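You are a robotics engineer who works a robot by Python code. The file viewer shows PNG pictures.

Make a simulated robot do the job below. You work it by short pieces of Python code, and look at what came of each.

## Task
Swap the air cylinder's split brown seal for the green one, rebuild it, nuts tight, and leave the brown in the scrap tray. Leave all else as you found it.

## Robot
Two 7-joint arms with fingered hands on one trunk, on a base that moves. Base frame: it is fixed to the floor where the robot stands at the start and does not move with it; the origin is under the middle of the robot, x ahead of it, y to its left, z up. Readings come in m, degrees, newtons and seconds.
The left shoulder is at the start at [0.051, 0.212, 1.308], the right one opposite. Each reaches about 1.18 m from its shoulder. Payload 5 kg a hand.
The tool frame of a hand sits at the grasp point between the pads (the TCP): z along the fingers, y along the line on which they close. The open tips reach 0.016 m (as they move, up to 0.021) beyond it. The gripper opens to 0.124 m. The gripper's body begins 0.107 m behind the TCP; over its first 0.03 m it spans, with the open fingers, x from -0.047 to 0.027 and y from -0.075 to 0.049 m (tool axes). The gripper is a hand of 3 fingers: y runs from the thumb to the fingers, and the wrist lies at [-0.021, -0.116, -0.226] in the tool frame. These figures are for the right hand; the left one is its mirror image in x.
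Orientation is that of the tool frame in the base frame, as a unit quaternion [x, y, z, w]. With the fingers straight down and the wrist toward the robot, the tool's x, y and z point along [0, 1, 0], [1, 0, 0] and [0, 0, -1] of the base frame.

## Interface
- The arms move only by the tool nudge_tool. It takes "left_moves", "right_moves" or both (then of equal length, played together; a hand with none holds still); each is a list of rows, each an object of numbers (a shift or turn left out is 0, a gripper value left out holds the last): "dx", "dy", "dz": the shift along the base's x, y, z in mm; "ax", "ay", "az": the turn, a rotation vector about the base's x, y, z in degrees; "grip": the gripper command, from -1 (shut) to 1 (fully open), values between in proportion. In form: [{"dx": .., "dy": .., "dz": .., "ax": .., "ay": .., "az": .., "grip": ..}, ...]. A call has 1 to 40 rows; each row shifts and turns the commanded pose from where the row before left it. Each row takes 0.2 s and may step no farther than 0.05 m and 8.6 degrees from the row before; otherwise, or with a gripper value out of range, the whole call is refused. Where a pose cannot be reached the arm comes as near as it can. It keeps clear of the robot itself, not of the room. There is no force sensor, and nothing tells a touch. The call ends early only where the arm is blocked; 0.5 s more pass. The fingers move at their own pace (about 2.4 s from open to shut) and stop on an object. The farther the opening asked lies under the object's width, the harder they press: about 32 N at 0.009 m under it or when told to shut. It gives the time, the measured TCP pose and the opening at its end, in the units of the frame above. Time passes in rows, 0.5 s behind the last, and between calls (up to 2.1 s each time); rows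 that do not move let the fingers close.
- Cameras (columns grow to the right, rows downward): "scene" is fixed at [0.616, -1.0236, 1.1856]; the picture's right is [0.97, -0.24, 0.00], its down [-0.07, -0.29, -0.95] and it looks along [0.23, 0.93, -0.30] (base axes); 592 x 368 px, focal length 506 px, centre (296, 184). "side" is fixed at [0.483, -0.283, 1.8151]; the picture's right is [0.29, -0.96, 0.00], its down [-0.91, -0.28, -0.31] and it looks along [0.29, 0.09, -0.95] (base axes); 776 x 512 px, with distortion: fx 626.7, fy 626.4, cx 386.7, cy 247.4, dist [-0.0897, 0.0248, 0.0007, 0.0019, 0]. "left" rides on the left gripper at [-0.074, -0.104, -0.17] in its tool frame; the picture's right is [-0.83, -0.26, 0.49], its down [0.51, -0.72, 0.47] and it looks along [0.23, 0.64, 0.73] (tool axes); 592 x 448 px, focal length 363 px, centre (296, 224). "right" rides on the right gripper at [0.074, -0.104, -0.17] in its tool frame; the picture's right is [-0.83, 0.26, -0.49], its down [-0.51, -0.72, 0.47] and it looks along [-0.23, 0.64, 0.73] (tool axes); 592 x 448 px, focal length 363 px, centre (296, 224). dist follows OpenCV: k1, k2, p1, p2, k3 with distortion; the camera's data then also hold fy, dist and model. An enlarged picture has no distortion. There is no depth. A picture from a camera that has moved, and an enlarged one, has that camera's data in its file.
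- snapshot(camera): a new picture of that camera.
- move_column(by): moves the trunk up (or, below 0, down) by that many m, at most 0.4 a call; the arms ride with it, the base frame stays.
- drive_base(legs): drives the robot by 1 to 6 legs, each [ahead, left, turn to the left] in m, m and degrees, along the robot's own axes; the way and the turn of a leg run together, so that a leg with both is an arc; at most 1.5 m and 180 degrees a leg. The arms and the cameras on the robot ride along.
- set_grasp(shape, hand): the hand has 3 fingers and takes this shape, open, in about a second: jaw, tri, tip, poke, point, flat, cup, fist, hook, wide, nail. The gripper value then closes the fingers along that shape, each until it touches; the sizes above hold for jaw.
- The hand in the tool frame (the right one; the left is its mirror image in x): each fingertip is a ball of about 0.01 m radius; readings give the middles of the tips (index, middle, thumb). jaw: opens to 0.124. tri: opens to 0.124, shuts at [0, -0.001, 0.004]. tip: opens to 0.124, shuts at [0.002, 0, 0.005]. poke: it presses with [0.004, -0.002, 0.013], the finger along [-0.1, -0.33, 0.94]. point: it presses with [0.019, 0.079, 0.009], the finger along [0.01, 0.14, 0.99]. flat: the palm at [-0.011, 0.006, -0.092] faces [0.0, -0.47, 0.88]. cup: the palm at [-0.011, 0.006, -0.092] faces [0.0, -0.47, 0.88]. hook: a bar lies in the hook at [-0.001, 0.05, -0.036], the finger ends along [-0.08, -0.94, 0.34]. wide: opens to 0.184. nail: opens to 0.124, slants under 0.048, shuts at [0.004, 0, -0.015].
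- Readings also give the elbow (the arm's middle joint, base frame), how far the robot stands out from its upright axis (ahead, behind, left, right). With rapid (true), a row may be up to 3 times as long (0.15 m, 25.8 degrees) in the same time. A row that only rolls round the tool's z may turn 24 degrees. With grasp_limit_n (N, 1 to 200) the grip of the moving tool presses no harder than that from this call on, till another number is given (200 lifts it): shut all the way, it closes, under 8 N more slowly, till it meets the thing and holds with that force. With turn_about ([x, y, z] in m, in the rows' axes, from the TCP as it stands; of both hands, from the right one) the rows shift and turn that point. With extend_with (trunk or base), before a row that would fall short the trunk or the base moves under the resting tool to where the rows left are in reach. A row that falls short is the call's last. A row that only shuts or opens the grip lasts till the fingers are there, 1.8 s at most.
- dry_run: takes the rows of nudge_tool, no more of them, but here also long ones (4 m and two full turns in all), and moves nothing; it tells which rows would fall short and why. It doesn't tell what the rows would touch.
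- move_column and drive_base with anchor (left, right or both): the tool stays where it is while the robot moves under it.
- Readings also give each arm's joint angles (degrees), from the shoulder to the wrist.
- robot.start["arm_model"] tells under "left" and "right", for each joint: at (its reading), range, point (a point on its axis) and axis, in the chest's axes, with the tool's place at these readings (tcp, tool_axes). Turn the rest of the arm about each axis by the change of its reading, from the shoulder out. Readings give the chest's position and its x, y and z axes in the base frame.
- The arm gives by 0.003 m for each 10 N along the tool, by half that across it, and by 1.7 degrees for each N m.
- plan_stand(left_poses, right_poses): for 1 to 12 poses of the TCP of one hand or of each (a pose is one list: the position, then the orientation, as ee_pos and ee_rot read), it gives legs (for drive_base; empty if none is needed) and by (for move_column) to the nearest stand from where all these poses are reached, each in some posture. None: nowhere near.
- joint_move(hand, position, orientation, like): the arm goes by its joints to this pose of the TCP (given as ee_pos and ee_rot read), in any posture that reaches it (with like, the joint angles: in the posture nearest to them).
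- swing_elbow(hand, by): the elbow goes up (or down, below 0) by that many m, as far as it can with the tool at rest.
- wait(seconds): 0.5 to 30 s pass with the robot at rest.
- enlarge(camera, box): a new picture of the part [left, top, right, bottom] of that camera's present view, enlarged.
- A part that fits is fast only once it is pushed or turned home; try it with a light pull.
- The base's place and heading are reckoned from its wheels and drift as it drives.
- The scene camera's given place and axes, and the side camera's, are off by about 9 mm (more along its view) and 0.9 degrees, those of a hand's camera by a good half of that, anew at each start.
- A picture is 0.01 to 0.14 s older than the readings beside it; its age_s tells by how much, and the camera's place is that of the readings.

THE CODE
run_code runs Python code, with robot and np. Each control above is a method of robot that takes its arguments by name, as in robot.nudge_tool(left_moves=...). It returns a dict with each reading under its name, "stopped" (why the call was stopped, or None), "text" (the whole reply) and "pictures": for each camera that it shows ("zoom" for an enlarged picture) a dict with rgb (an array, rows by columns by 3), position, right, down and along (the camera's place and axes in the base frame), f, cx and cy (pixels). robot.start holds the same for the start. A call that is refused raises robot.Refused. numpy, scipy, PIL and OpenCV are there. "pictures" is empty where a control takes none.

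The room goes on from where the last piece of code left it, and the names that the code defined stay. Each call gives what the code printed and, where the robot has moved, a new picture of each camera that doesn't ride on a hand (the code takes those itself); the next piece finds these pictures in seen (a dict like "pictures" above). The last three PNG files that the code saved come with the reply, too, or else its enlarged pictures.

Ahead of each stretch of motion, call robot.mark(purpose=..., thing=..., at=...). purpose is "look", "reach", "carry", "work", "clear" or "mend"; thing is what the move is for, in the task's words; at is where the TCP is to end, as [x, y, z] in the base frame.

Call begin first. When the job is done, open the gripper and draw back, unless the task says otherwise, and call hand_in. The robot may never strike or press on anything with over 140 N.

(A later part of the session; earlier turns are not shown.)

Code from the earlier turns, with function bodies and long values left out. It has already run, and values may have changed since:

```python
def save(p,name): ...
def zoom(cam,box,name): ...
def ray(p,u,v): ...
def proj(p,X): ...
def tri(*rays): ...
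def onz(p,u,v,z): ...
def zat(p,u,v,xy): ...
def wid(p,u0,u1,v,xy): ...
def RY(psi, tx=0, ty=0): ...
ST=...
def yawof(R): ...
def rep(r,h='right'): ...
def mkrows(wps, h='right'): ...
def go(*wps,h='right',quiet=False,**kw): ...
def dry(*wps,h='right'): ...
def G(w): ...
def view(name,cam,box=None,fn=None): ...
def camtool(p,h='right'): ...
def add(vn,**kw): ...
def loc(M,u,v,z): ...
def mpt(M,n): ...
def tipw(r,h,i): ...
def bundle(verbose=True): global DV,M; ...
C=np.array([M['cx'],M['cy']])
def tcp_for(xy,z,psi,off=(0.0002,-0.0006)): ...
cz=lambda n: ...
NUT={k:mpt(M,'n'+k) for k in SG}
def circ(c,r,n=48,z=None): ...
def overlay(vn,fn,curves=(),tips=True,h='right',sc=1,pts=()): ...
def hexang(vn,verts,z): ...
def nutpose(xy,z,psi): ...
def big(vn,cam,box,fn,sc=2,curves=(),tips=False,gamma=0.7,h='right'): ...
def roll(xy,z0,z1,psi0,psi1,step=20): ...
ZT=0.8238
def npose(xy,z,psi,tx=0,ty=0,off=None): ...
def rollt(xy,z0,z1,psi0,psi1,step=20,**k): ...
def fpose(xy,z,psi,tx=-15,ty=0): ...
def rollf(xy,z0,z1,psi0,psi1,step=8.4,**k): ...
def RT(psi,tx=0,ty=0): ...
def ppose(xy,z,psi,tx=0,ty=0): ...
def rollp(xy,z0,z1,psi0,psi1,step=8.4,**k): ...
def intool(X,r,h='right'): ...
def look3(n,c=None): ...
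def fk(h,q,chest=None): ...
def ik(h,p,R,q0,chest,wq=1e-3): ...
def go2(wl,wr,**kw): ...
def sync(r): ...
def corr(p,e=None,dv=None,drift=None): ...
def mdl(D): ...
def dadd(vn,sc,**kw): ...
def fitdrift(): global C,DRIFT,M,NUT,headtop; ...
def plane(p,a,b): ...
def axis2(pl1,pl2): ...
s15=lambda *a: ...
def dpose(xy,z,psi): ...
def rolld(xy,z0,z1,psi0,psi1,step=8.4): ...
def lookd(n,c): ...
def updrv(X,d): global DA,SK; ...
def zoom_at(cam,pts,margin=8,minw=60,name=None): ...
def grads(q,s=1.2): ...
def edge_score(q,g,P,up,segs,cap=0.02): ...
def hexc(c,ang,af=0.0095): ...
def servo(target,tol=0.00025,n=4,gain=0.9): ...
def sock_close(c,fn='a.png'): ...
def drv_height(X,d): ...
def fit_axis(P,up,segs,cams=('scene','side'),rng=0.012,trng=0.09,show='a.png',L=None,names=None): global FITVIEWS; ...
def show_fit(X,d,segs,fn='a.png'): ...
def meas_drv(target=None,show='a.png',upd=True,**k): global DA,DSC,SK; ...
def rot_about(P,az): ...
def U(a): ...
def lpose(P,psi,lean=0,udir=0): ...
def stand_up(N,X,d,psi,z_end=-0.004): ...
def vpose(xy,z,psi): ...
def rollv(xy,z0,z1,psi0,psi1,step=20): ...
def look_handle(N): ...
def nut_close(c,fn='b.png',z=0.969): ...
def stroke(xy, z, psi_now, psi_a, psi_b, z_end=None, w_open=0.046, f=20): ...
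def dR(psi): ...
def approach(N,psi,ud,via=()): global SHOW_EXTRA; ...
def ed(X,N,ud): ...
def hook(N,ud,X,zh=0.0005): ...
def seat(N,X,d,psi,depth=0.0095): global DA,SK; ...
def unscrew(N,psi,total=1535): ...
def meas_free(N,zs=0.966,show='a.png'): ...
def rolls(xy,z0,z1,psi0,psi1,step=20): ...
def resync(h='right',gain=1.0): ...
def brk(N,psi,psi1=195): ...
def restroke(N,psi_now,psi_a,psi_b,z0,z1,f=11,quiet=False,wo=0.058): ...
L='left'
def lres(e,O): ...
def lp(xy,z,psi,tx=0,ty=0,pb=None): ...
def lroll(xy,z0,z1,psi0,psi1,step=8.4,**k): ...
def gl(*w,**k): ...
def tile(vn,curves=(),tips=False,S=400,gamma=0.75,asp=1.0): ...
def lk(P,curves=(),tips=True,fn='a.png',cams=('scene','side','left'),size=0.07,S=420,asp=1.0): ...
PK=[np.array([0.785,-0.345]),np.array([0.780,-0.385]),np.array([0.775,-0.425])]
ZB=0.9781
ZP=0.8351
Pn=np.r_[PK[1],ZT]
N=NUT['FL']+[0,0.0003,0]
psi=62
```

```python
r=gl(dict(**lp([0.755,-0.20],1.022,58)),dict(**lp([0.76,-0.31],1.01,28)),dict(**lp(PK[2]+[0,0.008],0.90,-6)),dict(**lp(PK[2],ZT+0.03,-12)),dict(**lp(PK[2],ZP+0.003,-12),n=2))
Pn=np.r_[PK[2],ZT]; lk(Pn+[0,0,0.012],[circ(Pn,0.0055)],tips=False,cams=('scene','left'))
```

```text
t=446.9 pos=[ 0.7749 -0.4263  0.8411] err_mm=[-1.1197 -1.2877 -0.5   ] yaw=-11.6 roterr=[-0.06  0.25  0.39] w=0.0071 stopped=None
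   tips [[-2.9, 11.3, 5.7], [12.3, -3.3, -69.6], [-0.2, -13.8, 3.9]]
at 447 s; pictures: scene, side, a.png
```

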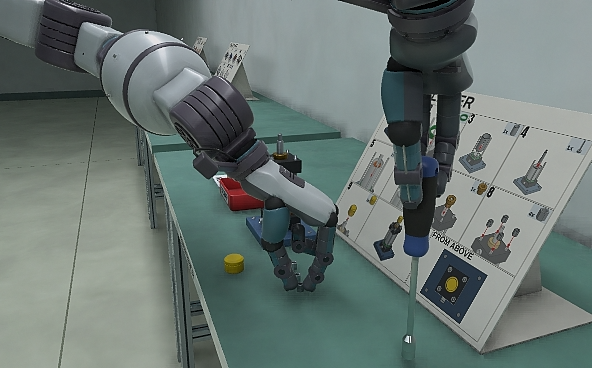

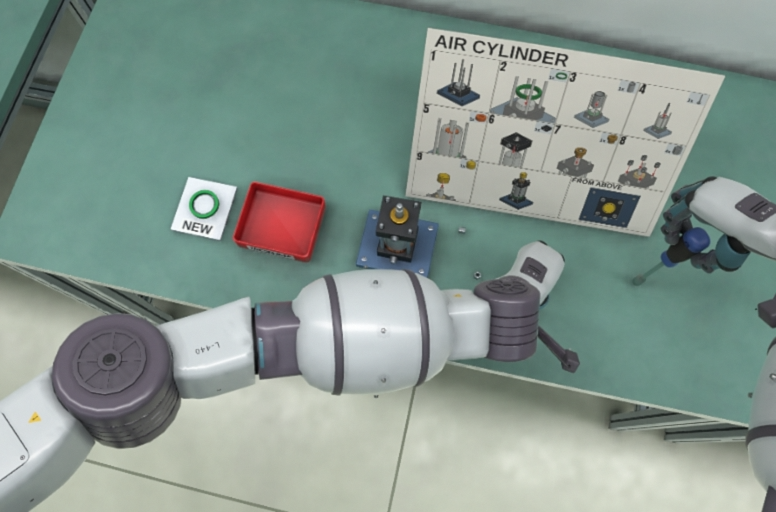

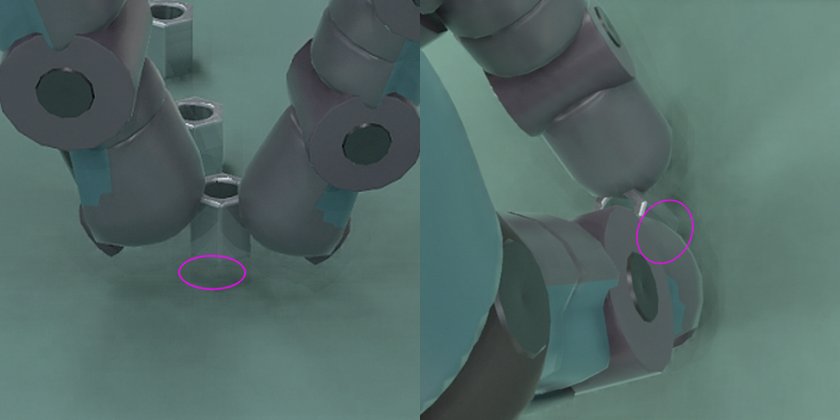

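```python
r=gl(dict(d=[0,0,-0.0036],n=2),dict(n=1),dict(g=G(0.022)))
lk(Pn+[0,0,0.012],[circ(Pn,0.0055)],tips=False,cams=('scene','left'),fn='b.png')
PSH=M['yaw']-90
robot.mark(purpose='reach',thing='head',at=[C[0],C[1],0.957])
r=gl(dict(d=[0,0,0.03]),dict(p=[0.782,-0.375,0.97],R=RY(-38),g=1),dict(p=[0.792,-0.27,1.05],R=RY(-70)),dict(p=[C[0],C[1],1.04],R=RY(PSH)))
r=robot.set_grasp(shape='tri',hand='left'); ST[L]['g']=1; rep(r,L)
```

```text
t=449.1 pos=[ 0.7766 -0.4254  0.8372] err_mm=[ 0.5803 -0.3877 -0.8   ] yaw=-11.6 roterr=[-0.14  0.18  0.39] w=0.0222 stopped=None
   tips [[-1.7, 20.3, 5.2], [12.7, -4.6, -58.4], [0.0, -21.3, 2.7]]
t=451.9 pos=[ 0.7963 -0.2082  1.0387] err_mm=[-0.5365 -1.4787 -1.3   ] yaw=-85.0 roterr=[ 0.01 -0.23 -0.  ] w=0.1131 stopped=None
   tips [[0.6, 65.8, 4.7], [13.1, -5.0, -56.8], [0.5, -72.5, 2.2]]
t=452.9 pos=[ 0.7965 -0.2083  1.0407] err_mm=[-0.3365 -1.5787  0.7   ] yaw=-85.0 roterr=[ 0.01 -0.11 -0.  ] w=0.1127 stopped=None
   tips [[-12.5, 70.3, 3.1], [11.6, 64.3, 4.7], [0.6, -72.1, 1.3]]
at 453 s; pictures: scene, side, b.png
```

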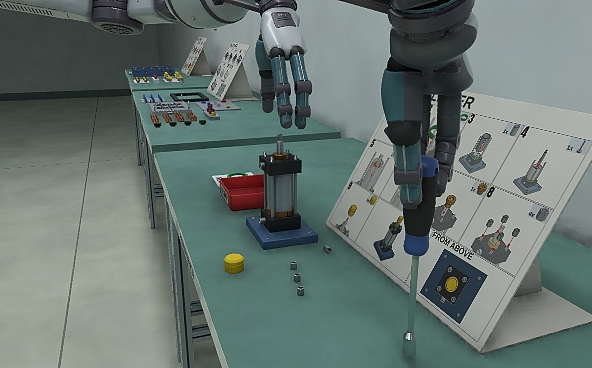

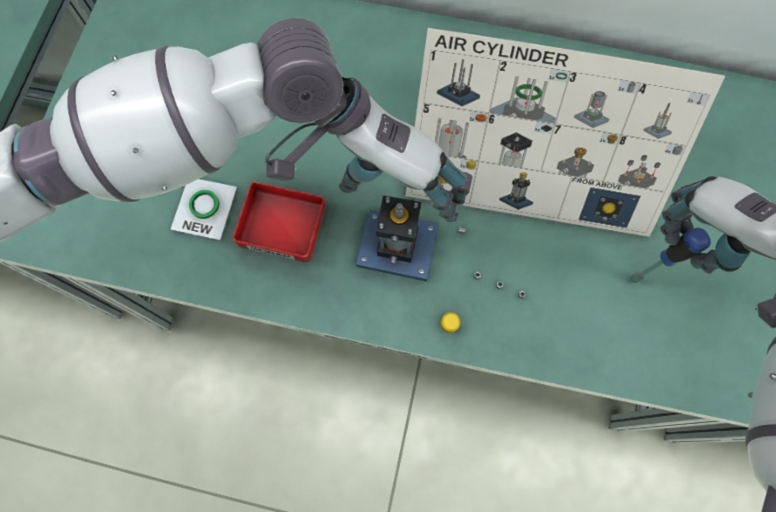

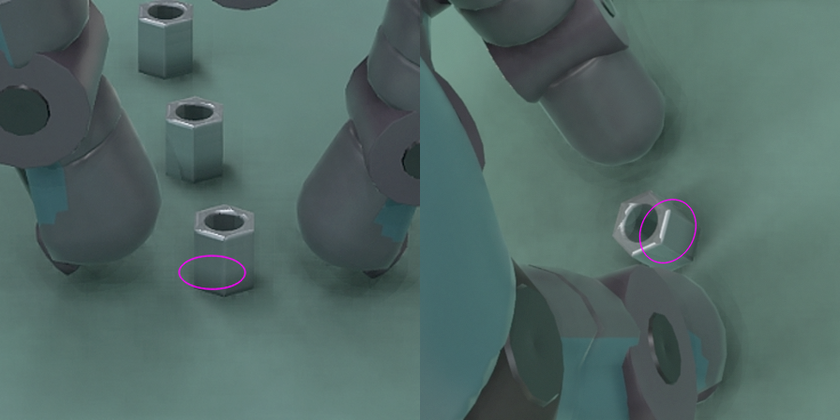

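```python
PH=np.array([C[0],C[1]+0.0008,0.9585]); ST[L]['p']=ST[L]['p']+[0,-0.0006,0]
r=gl(dict(p=PH+[0,0,0.02],g=G(0.074),v=22),dict(p=PH,n=2),dict(g=-1),grasp_limit_n=14)
lk(np.array([C[0],C[1],0.965]),[],tips=False,size=0.11)
```

```text
t=457.9 pos=[ 0.7979 -0.2058  0.9607] err_mm=[1.0635 0.1213 2.2   ] yaw=-85.0 roterr=[ 0.01 -0.11 -0.  ] w=0.0518 stopped=None
   tips [[-12.3, 36.2, 5.6], [11.7, 36.0, 5.5], [-0.4, -37.1, 3.8]]
at 458 s; pictures: scene, side, a.png
```

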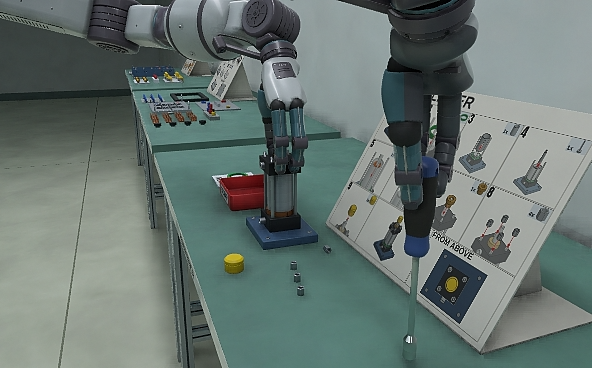

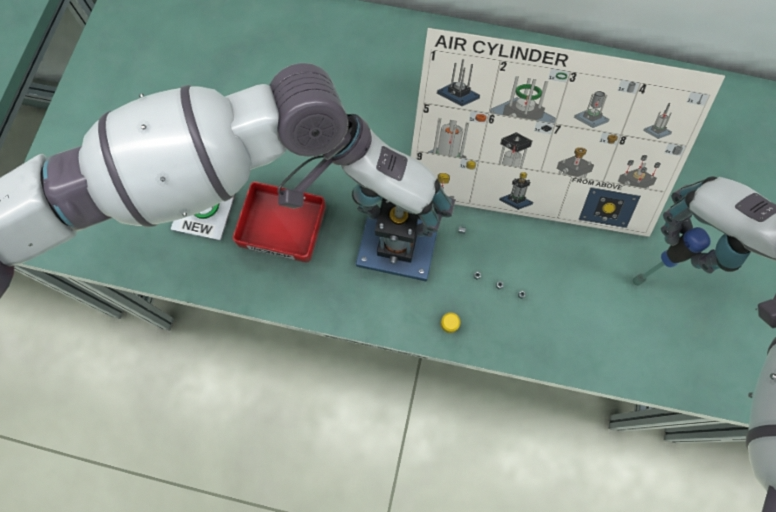

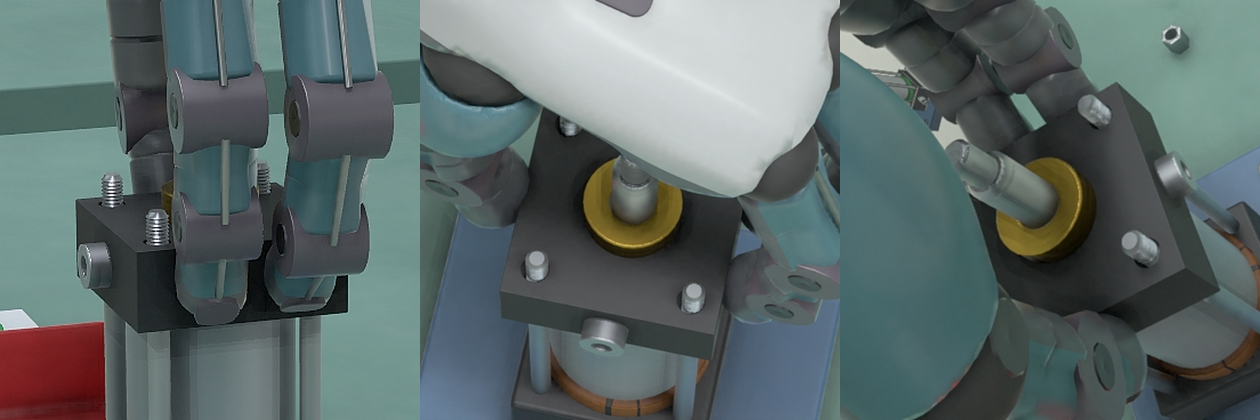

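```python
robot.mark(purpose='carry',thing='head',at=[0.895,-0.05,0.842])
r=gl(dict(d=[0,0,0.003]),dict(d=[0,0,0.012],n=2),dict(d=[0,0,0.024],n=3))
lk(np.array([C[0],C[1],0.975]),[],tips=False,size=0.12)
```

```text
t=459.7 pos=[ 0.7966 -0.207   0.9979] err_mm=[-0.2365 -1.0787  0.4   ] yaw=-85.0 roterr=[ 0.01 -0.11 -0.  ] w=0.0517 stopped=None
   tips [[-12.5, 35.3, 5.8], [11.7, 36.0, 5.5], [-0.1, -37.3, 4.1]]
at 460 s; pictures: scene, side, a.png
```

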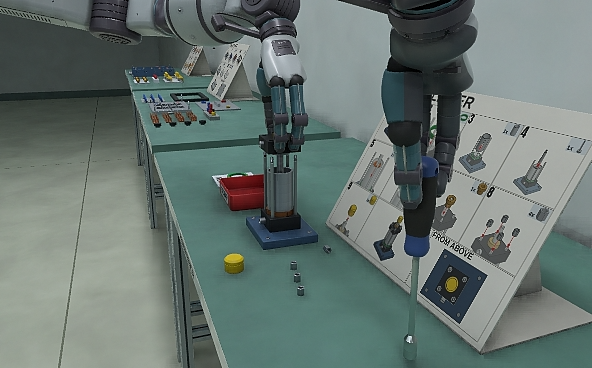

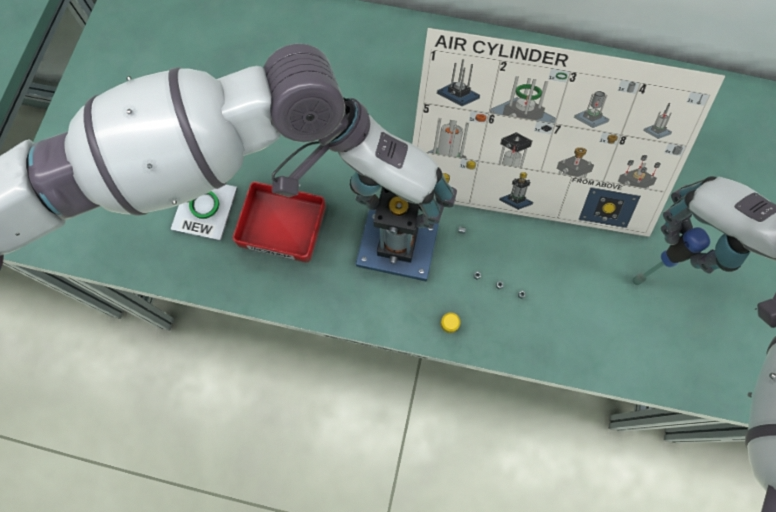

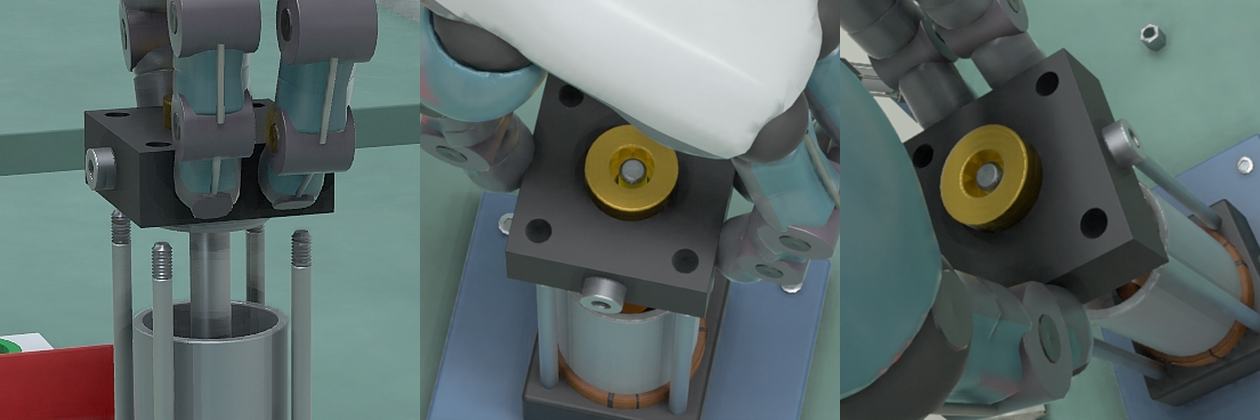

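```python
r=gl(dict(d=[0,0,0.048],n=3))
big('h1','scene',[235,85,325,141],'a.png',sc=2,gamma=0.7)
big('h2','side',[360,180,440,233],'b.png',sc=2,gamma=0.7)
big('h3','scene',[235,130,335,192],'c.png',sc=2,gamma=0.7)
```

```text
t=460.7 pos=[ 0.7957 -0.2062  1.0476] err_mm=[-1.1365 -0.2787  2.1   ] yaw=-85.0 roterr=[ 0.01 -0.11 -0.  ] w=0.0518 stopped=None
   tips [[-12.5, 35.3, 5.8], [11.9, 34.9, 4.9], [-0.8, -38.0, 4.0]]
at 461 s; pictures: scene, side, a.png, b.png, c.png
```

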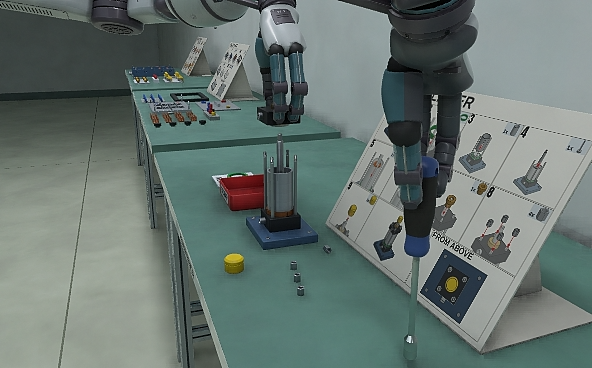

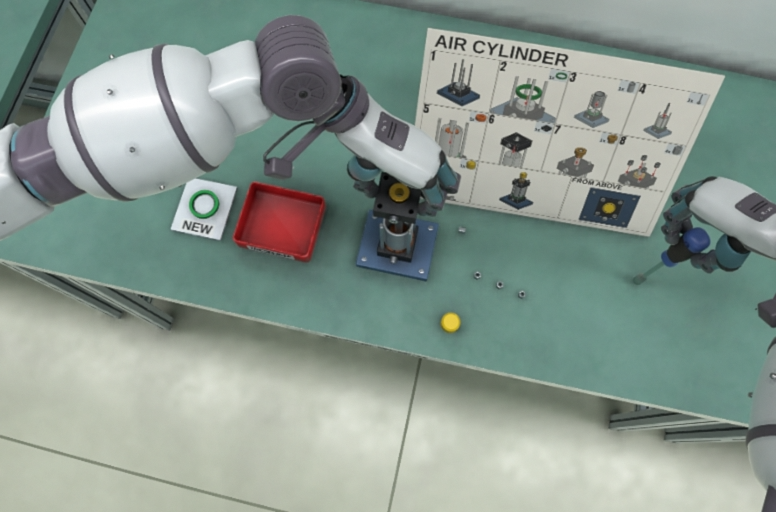

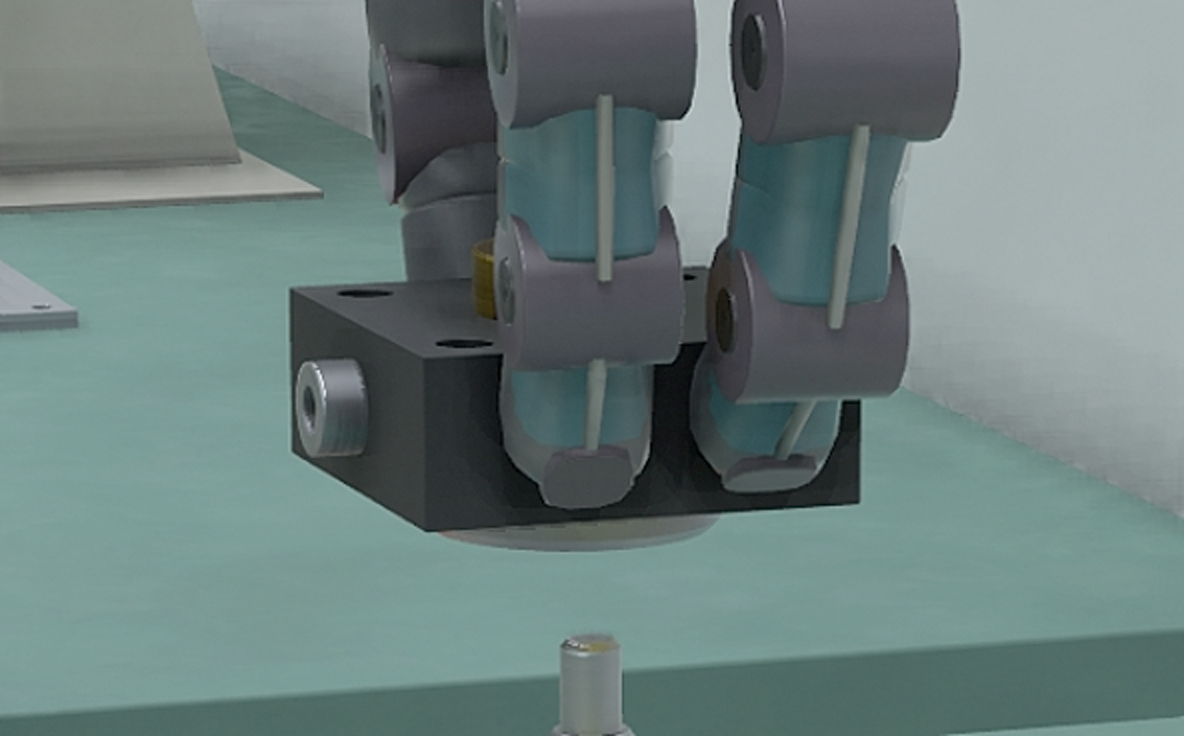

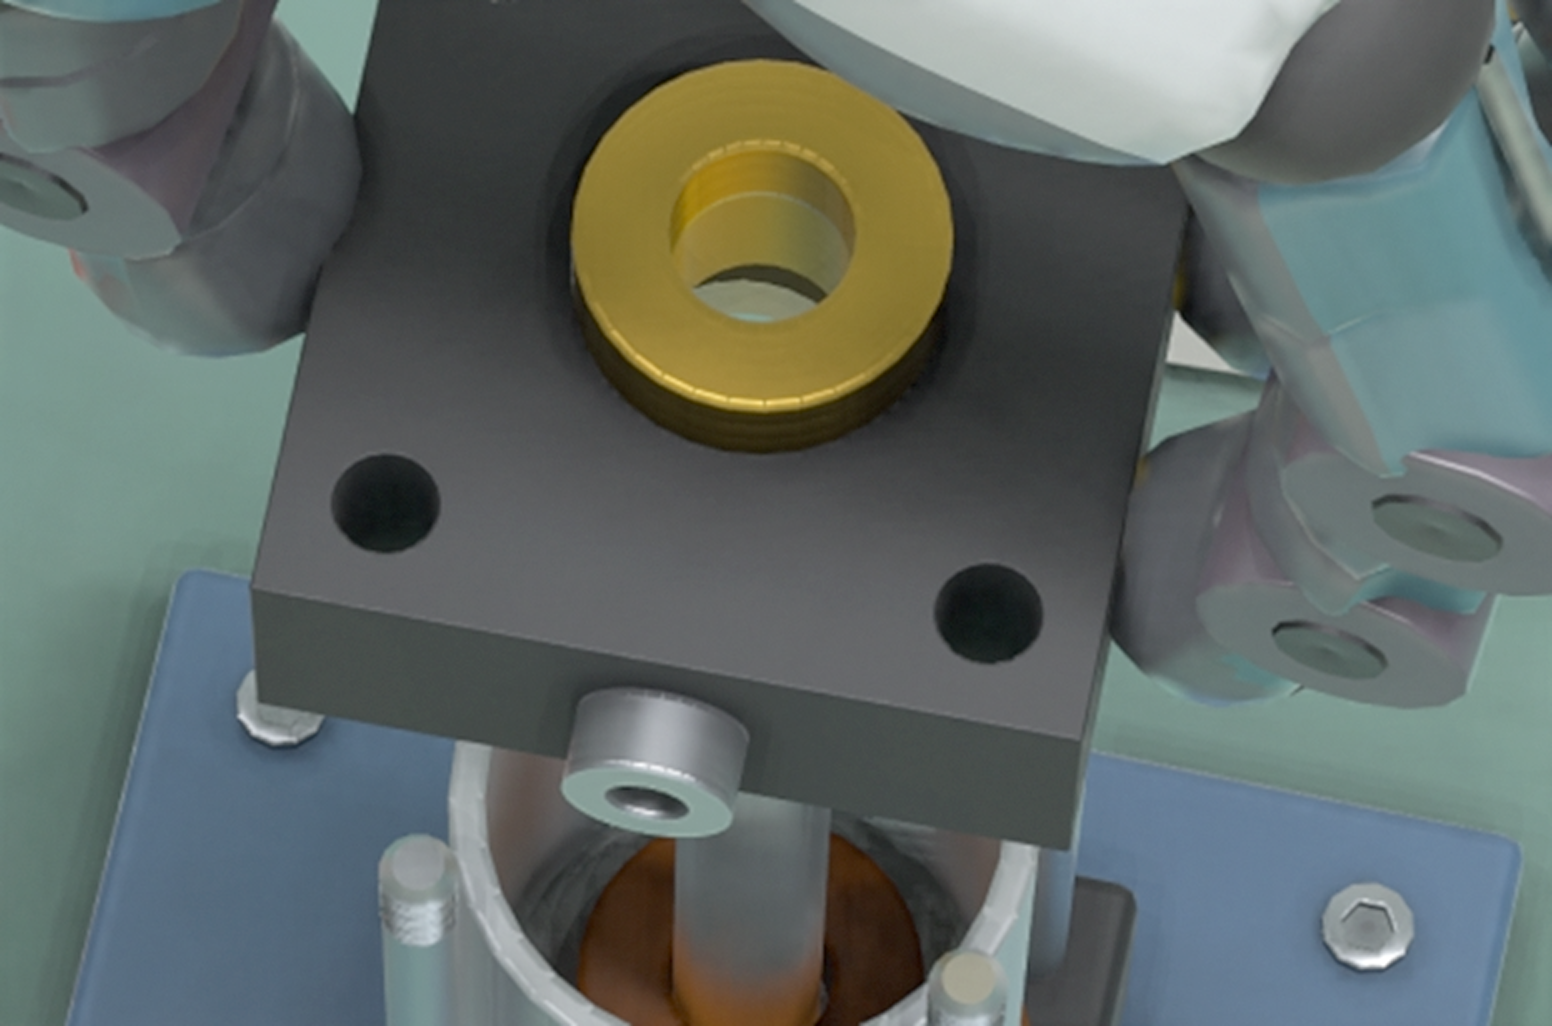

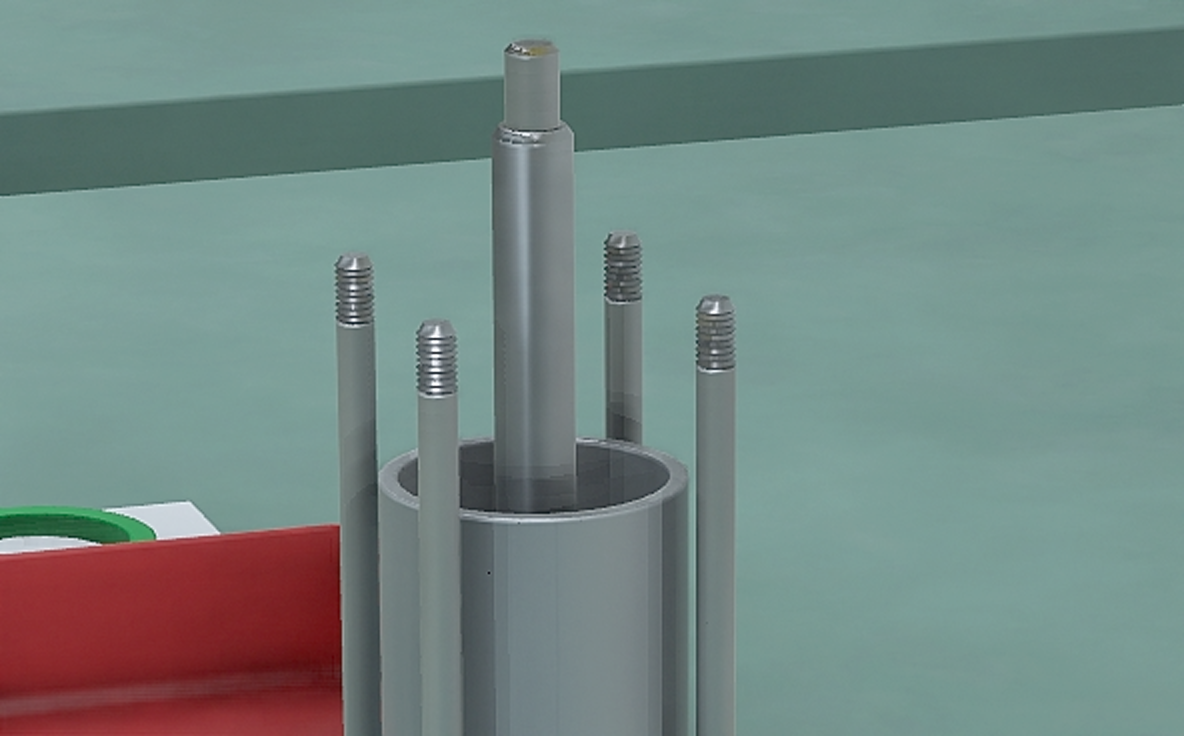

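```python
def px(u,v,sc=2): return ((u-0.5*(sc-1))/sc,(v-0.5*(sc-1))/sc)
q1=cz('h1'); q2=cz('h2'); q3=cz('h3')
for nm,a,b in [('FR top',(426,358),(1080,741)),('FL top',(290,288),(251,585)),('FR bot',(426,531),(1072,851)),('FL bot',(293,451),(258,706)),('port',(309,406),(647,802))]:
    print(nm,tri(ray(q1,*px(*a)),ray(q2,*px(*b))))
cd=(q1['position']-np.r_[C[:2],0])[:2]; cd/=np.linalg.norm(cd)
print('spigot bottom',zat(q1,*px(583,551),np.array(C[:2])+cd*0.019), 'w',wid(q1,px(438,0)[0],px(720,0)[0],px(0,530)[1],C[:2]))
print('barrel OD',wid(q3,px(379,0)[0],px(688,0)[0],240,C[:2]),'ID',wid(q3,px(398,0)[0],px(671,0)[0],240,C[:2]),zat(q3,*px(533,478),C[:2]))
print('rod',wid(q3,px(493,0)[0],px(575,0)[0],100,C[:2]),zat(q3,*px(532,45),C[:2]))
for k,(u,v) in dict(FL=(354,256),FR=(436,322),BL=(622,235),BR=(714,298)).items(): print(k,zat(q3,*px(u,v),NUT[k][:2]))
big('t1','side',[160,165,340,284],'a.png',sc=2,gamma=0.8)
big('s1','scene',[200,160,280,215],'b.png',sc=2,gamma=0.8)
```

```text
FR top (array([ 0.7699, -0.237 ,  1.0485]), [0.2, 0.2])
FL top (array([ 0.7634, -0.1799,  1.0489]), [0.1, 0.1])
FR bot (array([ 0.7697, -0.2373,  1.0272]), [0.0, 0.0])
FL bot (array([ 0.763 , -0.1801,  1.0275]), [0.1, 0.1])
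port (array([ 0.7603, -0.2092,  1.0384]), [0.0, 0.0])
spigot bottom [ 0.7921 -0.2251  1.0214] w 0.036297084645850006
barrel OD 0.045365438848502956 ID 0.04008686780698457 [ 0.7967 -0.2067  0.9414]
rod 0.011874641193929978 [ 0.7971 -0.2068  1.006 ]
FL [ 0.7741 -0.1877  0.9717]
FR [ 0.7779 -0.2294  0.9718]
BL [ 0.8156 -0.184   0.9716]
BR [ 0.8193 -0.2257  0.9719]
at 461 s; pictures: a.png, b.png
```

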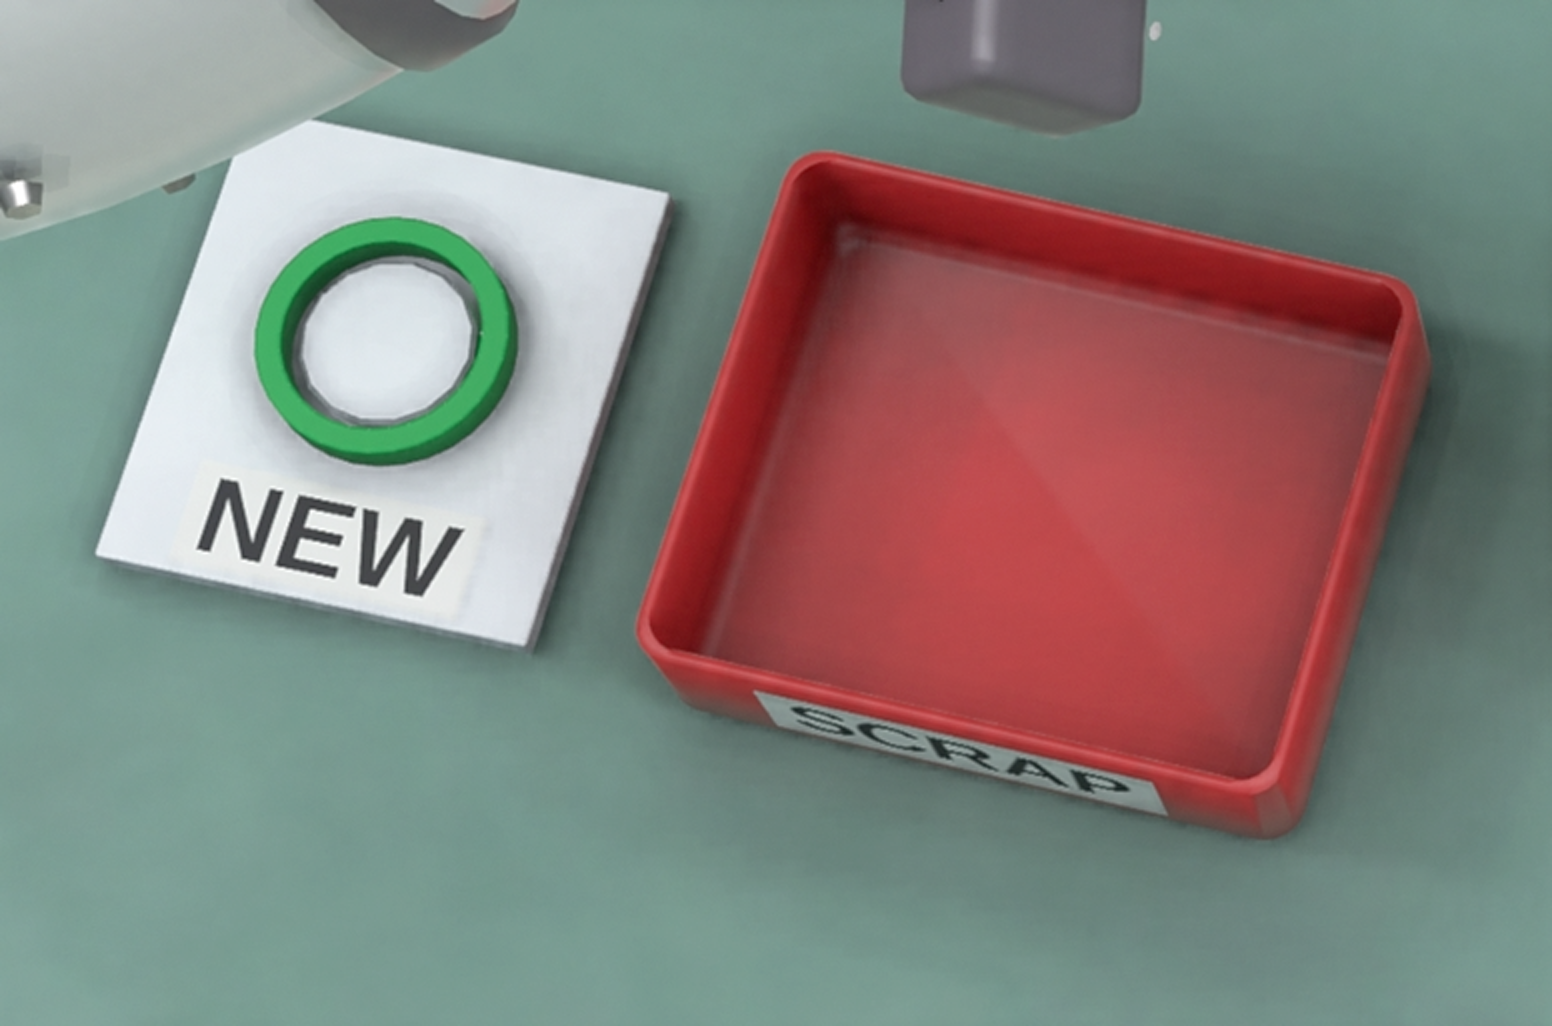

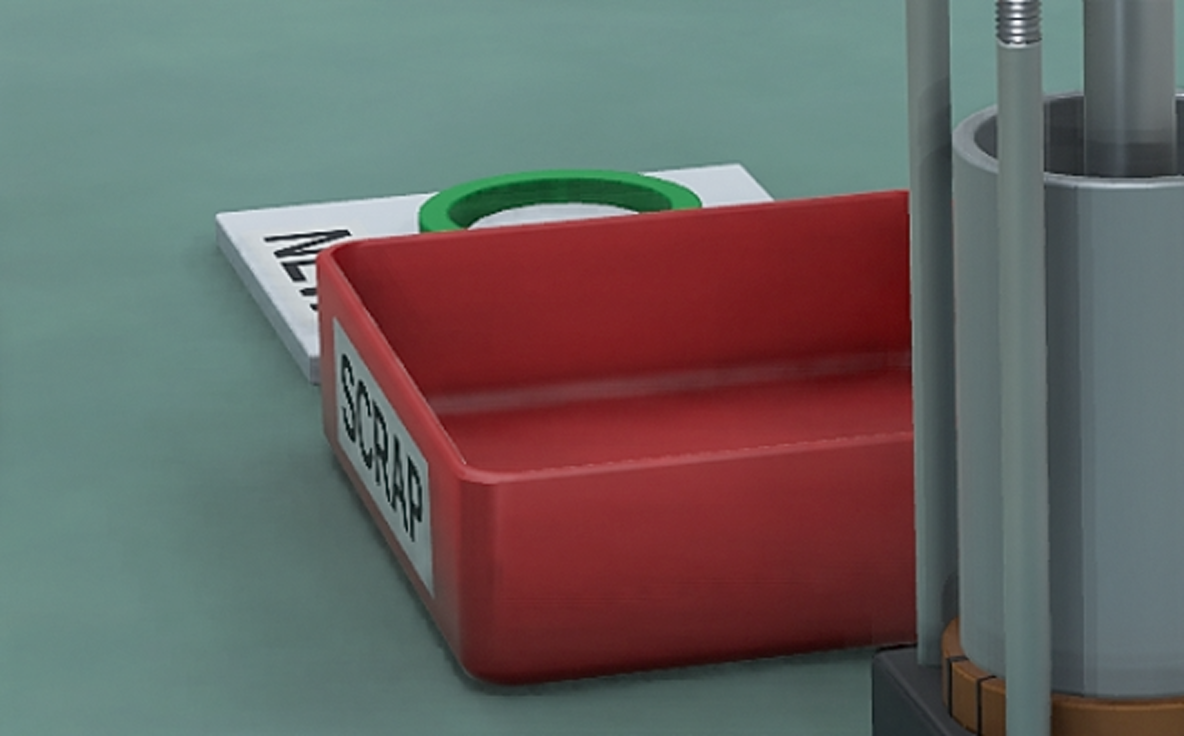

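```python
qt=cz('t1'); qs=cz('s1')
for nm,a,b in [('card FL',(217,213),(96,553)),('card FR',(310,358),(527,646)),('card BL',(739,164),(244,112)),('tray FR rim',(470,476),(1268,786)),('tray FL rim',(325,250),(645,640))]:
    print(nm,tri(ray(qs,*px(*a)),ray(qt,*px(*b))))
for nm,b in [('BL',(803,160)),('BR',(1408,285)),('FR',(1272,790)),('FL',(643,642))]: print(nm,onz(qt,*px(*b),0.859))
def fitcirc(P):
    P=np.array(P); A=np.c_[2*P[:,:2],np.ones(len(P))]; s=np.linalg.lstsq(A,(P[:,:2]**2).sum(1),rcond=None)[0]; return s[:2],np.sqrt(s[2]+s[0]**2+s[1]**2)
for z in (0.835,0.837,0.839):
    print(z,fitcirc([onz(qt,*px(*b),z) for b in [(255,335),(395,217),(511,330),(375,450),(300,250),(480,250),(470,415),(290,420)]]),fitcirc([onz(qt,*px(*b),z) for b in [(281,338),(392,242),(485,330),(378,426)]]))
    print('   scene',fitcirc([onz(qs,*px(*b),z) for b in [(419,214),(560,170),(702,200),(480,178),(650,176)]]))
PHD=np.array([0.905,-0.055,ZT+0.0242]); dry(dict(p=[0.85,-0.10,1.045]),dict(p=PHD),h=L)
```

```text
card FL (array([0.7086, 0.1686, 0.83  ]), [0.6, 0.6])
card FR (array([0.7163, 0.0802, 0.8289]), [0.6, 0.6])
card BL (array([0.8061, 0.1784, 0.8297]), [0.0, 0.0])
tray FR rim (array([ 0.7253, -0.0753,  0.8579]), [0.7, 0.7])
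tray FL rim (array([0.7171, 0.0484, 0.8576]), [0.9, 0.9])
BL [0.8199 0.0553 0.859 ]
BR [ 0.8303 -0.0672  0.859 ]
FR [ 0.7252 -0.0766  0.859 ]
FL [0.7172 0.0481 0.859 ]
0.835 (array([0.7682, 0.1303]), np.float64(0.025359942672813333)) (array([0.7681, 0.1303]), np.float64(0.020047684621266375))
   scene (array([0.7672, 0.1391]), np.float64(0.025567291598481742))
0.837 (array([0.7677, 0.1295]), np.float64(0.02530832193381883)) (array([0.7675, 0.1295]), np.float64(0.020006877104130013))
   scene (array([0.7663, 0.1323]), np.float64(0.025419608974435747))
0.839 (array([0.7671, 0.1286]), np.float64(0.025256701194843696)) (array([0.7669, 0.1286]), np.float64(0.019966069587005787))
   scene (array([0.7654, 0.1255]), np.float64(0.025271926350378105))
every row is in reach
left fingertips at the last pose, as now bent (base frame): [[0.896, -0.091, 0.843], [0.92, -0.088, 0.843], [0.9, -0.017, 0.844]]
at 461 s; pictures: scene, side
```

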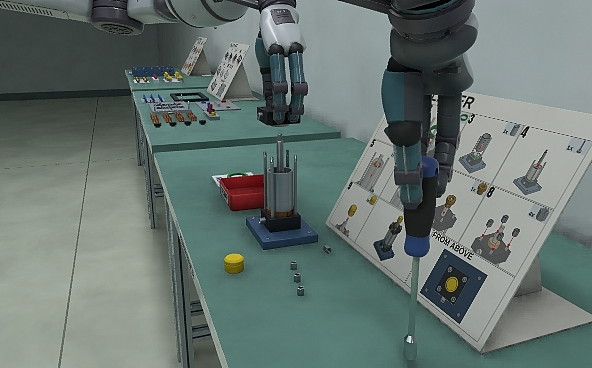

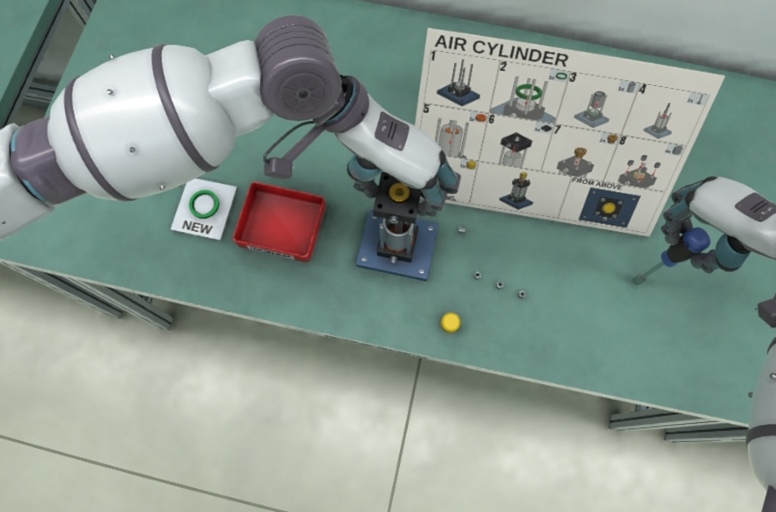

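```python
TRAY=np.array([0.773,-0.010]); GS=np.array([0.7674,0.129,0.8375])
r=gl(dict(p=[0.84,-0.13,1.04],v=28),dict(p=[0.893,-0.07,0.96],v=32),dict(p=PHD+[0,0,0.03],v=30),dict(p=PHD+[0,0,0.006],n=2),dict(p=PHD+[0,0,0.0003],n=2))
lk(PHD-[0,0,0.008],[circ([PHD[0],PHD[1],ZT],0.0195)],tips=False,size=0.11)
```

```text
t=464.1 pos=[ 0.9054 -0.0549  0.8491] err_mm=[0.4 0.1 0.8] yaw=-85.0 roterr=[ 0.01 -0.11 -0.  ] w=0.0518 stopped=None
   tips [[-12.5, 35.3, 5.8], [11.9, 34.9, 4.9], [-0.2, -38.2, 4.1]]
at 464 s; pictures: scene, side, a.png
```

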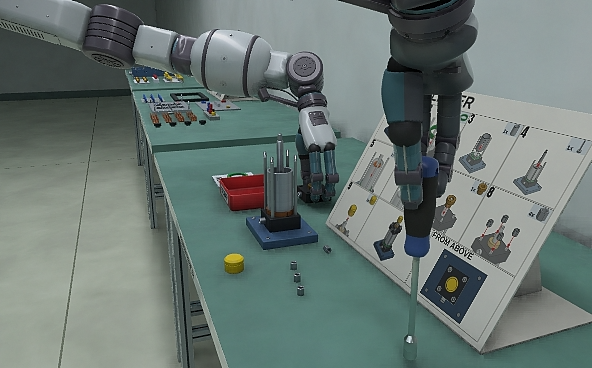

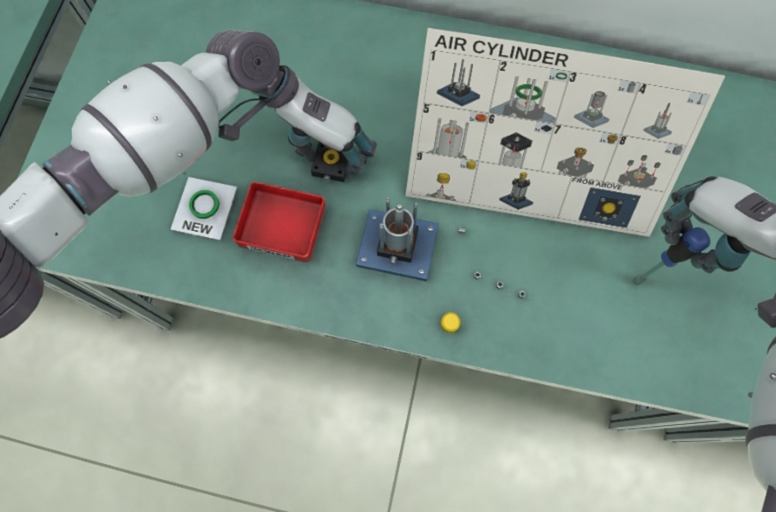

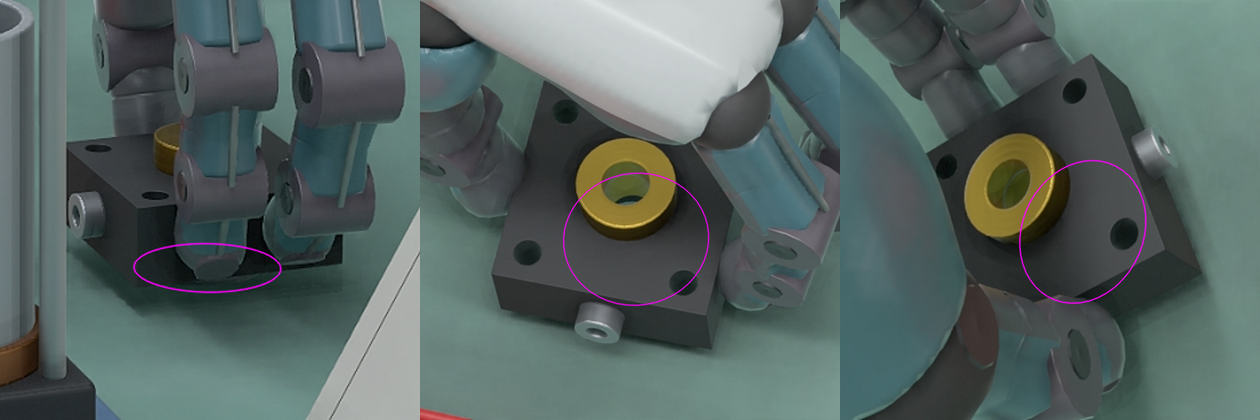

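```python
r=gl(dict(d=[0,0,-0.0009]),dict(g=G(0.074)),quiet=True); PHD=ST[L]['p'].copy()
PR=np.array([C[0]+0.0003,C[1]+0.0008,0.9905])
robot.mark(purpose='reach',thing='piston rod',at=PR.tolist())
r=gl(dict(d=[0,0,0.045],n=2),dict(p=[0.875,-0.085,1.0],g=G(0.04)),dict(p=[0.815,-0.185,1.036],g=G(0.034)),dict(p=PR+[0,0,0.035]),dict(p=PR,n=3))
lk(np.array([C[0],C[1],0.985]),[],tips=False,size=0.09)
```

```text
t=469.0 pos=[ 0.7984 -0.2068  0.9921] err_mm=[ 1.2635 -0.8787  1.6   ] yaw=-85.0 roterr=[ 0.01 -0.11 -0.  ] w=0.0357 stopped=None
   tips [[-11.6, 27.5, 4.8], [11.8, 27.2, 4.8], [-0.5, -28.0, 3.2]]
at 469 s; pictures: scene, side, a.png
```

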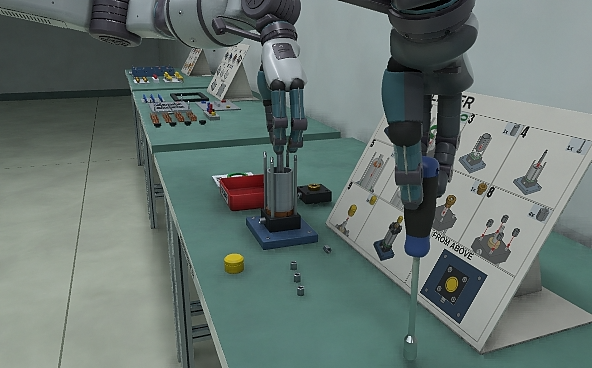

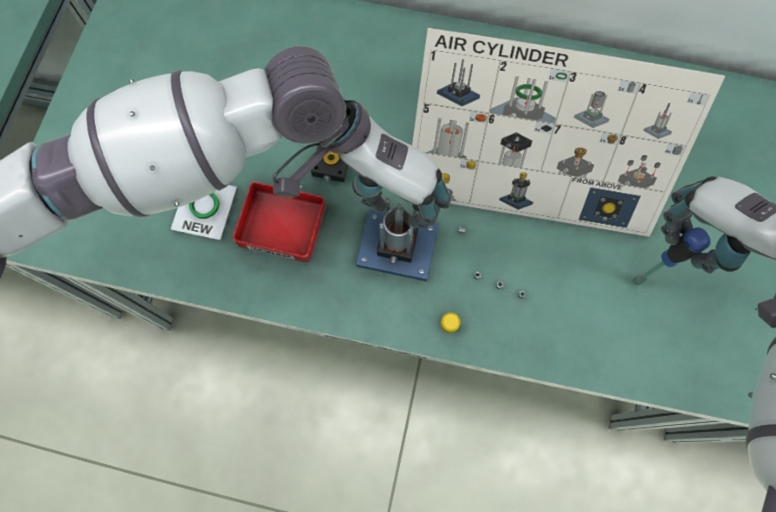

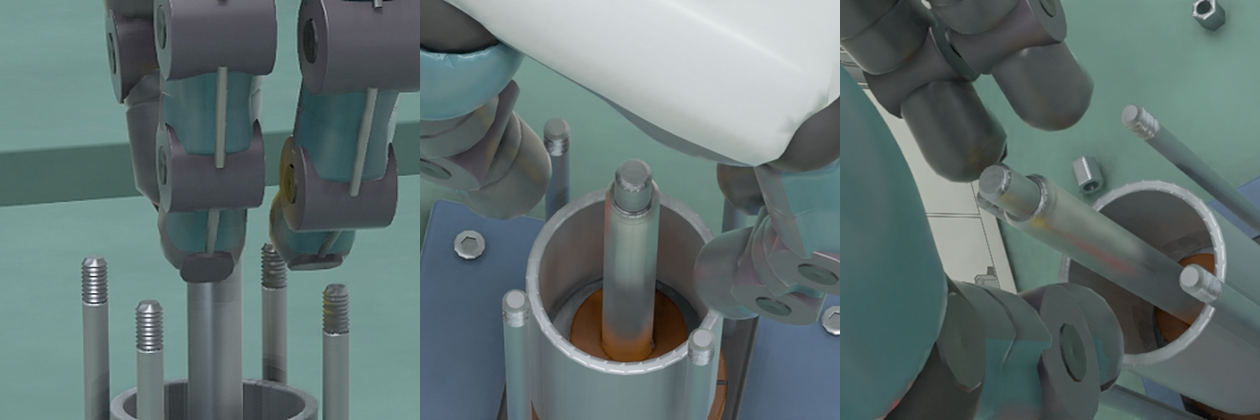

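```python
robot.mark(purpose='carry',thing='piston with its bumper',at=[0.905,0.045,0.94])
r=gl(dict(g=-1),dict(d=[0,0,0.004]),dict(d=[0,0,0.026],n=3),grasp_limit_n=10)
lk(np.array([C[0],C[1],0.99]),[],tips=False,size=0.13)
```

```text
t=472.1 pos=[ 0.7971 -0.2078  1.0205] err_mm=[-0.0365 -1.8787  0.    ] yaw=-85.0 roterr=[ 0.  0. -0.] w=0.0 stopped=None
   tips [[-13.3, 9.3, 6.3], [11.7, 1.6, 3.5], [0.4, -11.4, 2.5]]
at 472 s; pictures: scene, side, a.png
```

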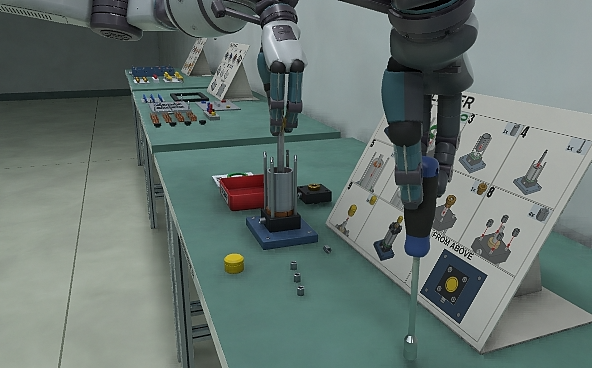

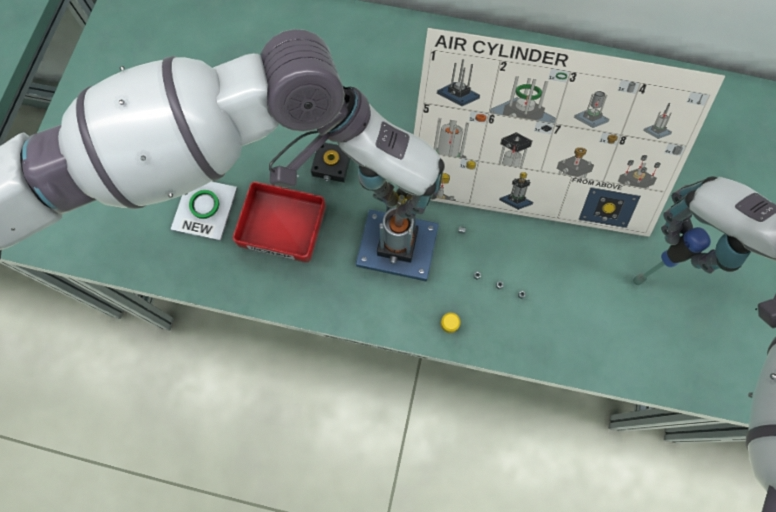

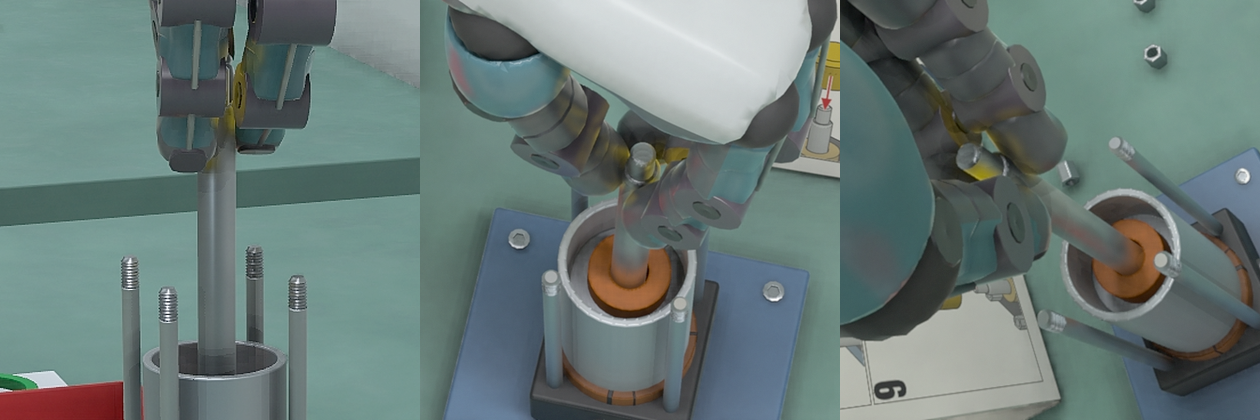

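```python
r=gl(dict(d=[0,0,0.045],n=3),dict(d=[0,0,0.04],n=2))
lk(np.array([C[0],C[1],1.03]),[],tips=False,size=0.2,fn='b.png')
big('p1','scene',[240,120,320,170],'a.png',sc=2,gamma=0.75)
```

```text
t=473.6 pos=[ 0.799  -0.2069  1.1051] err_mm=[ 1.8635 -0.9787 -0.4   ] yaw=-85.0 roterr=[ 0.01 -0.11 -0.  ] w=0.0 stopped=None
   tips [[-13.3, 9.3, 6.3], [11.7, 1.6, 3.5], [0.4, -11.4, 2.5]]
at 474 s; pictures: scene, side, b.png, a.png
```

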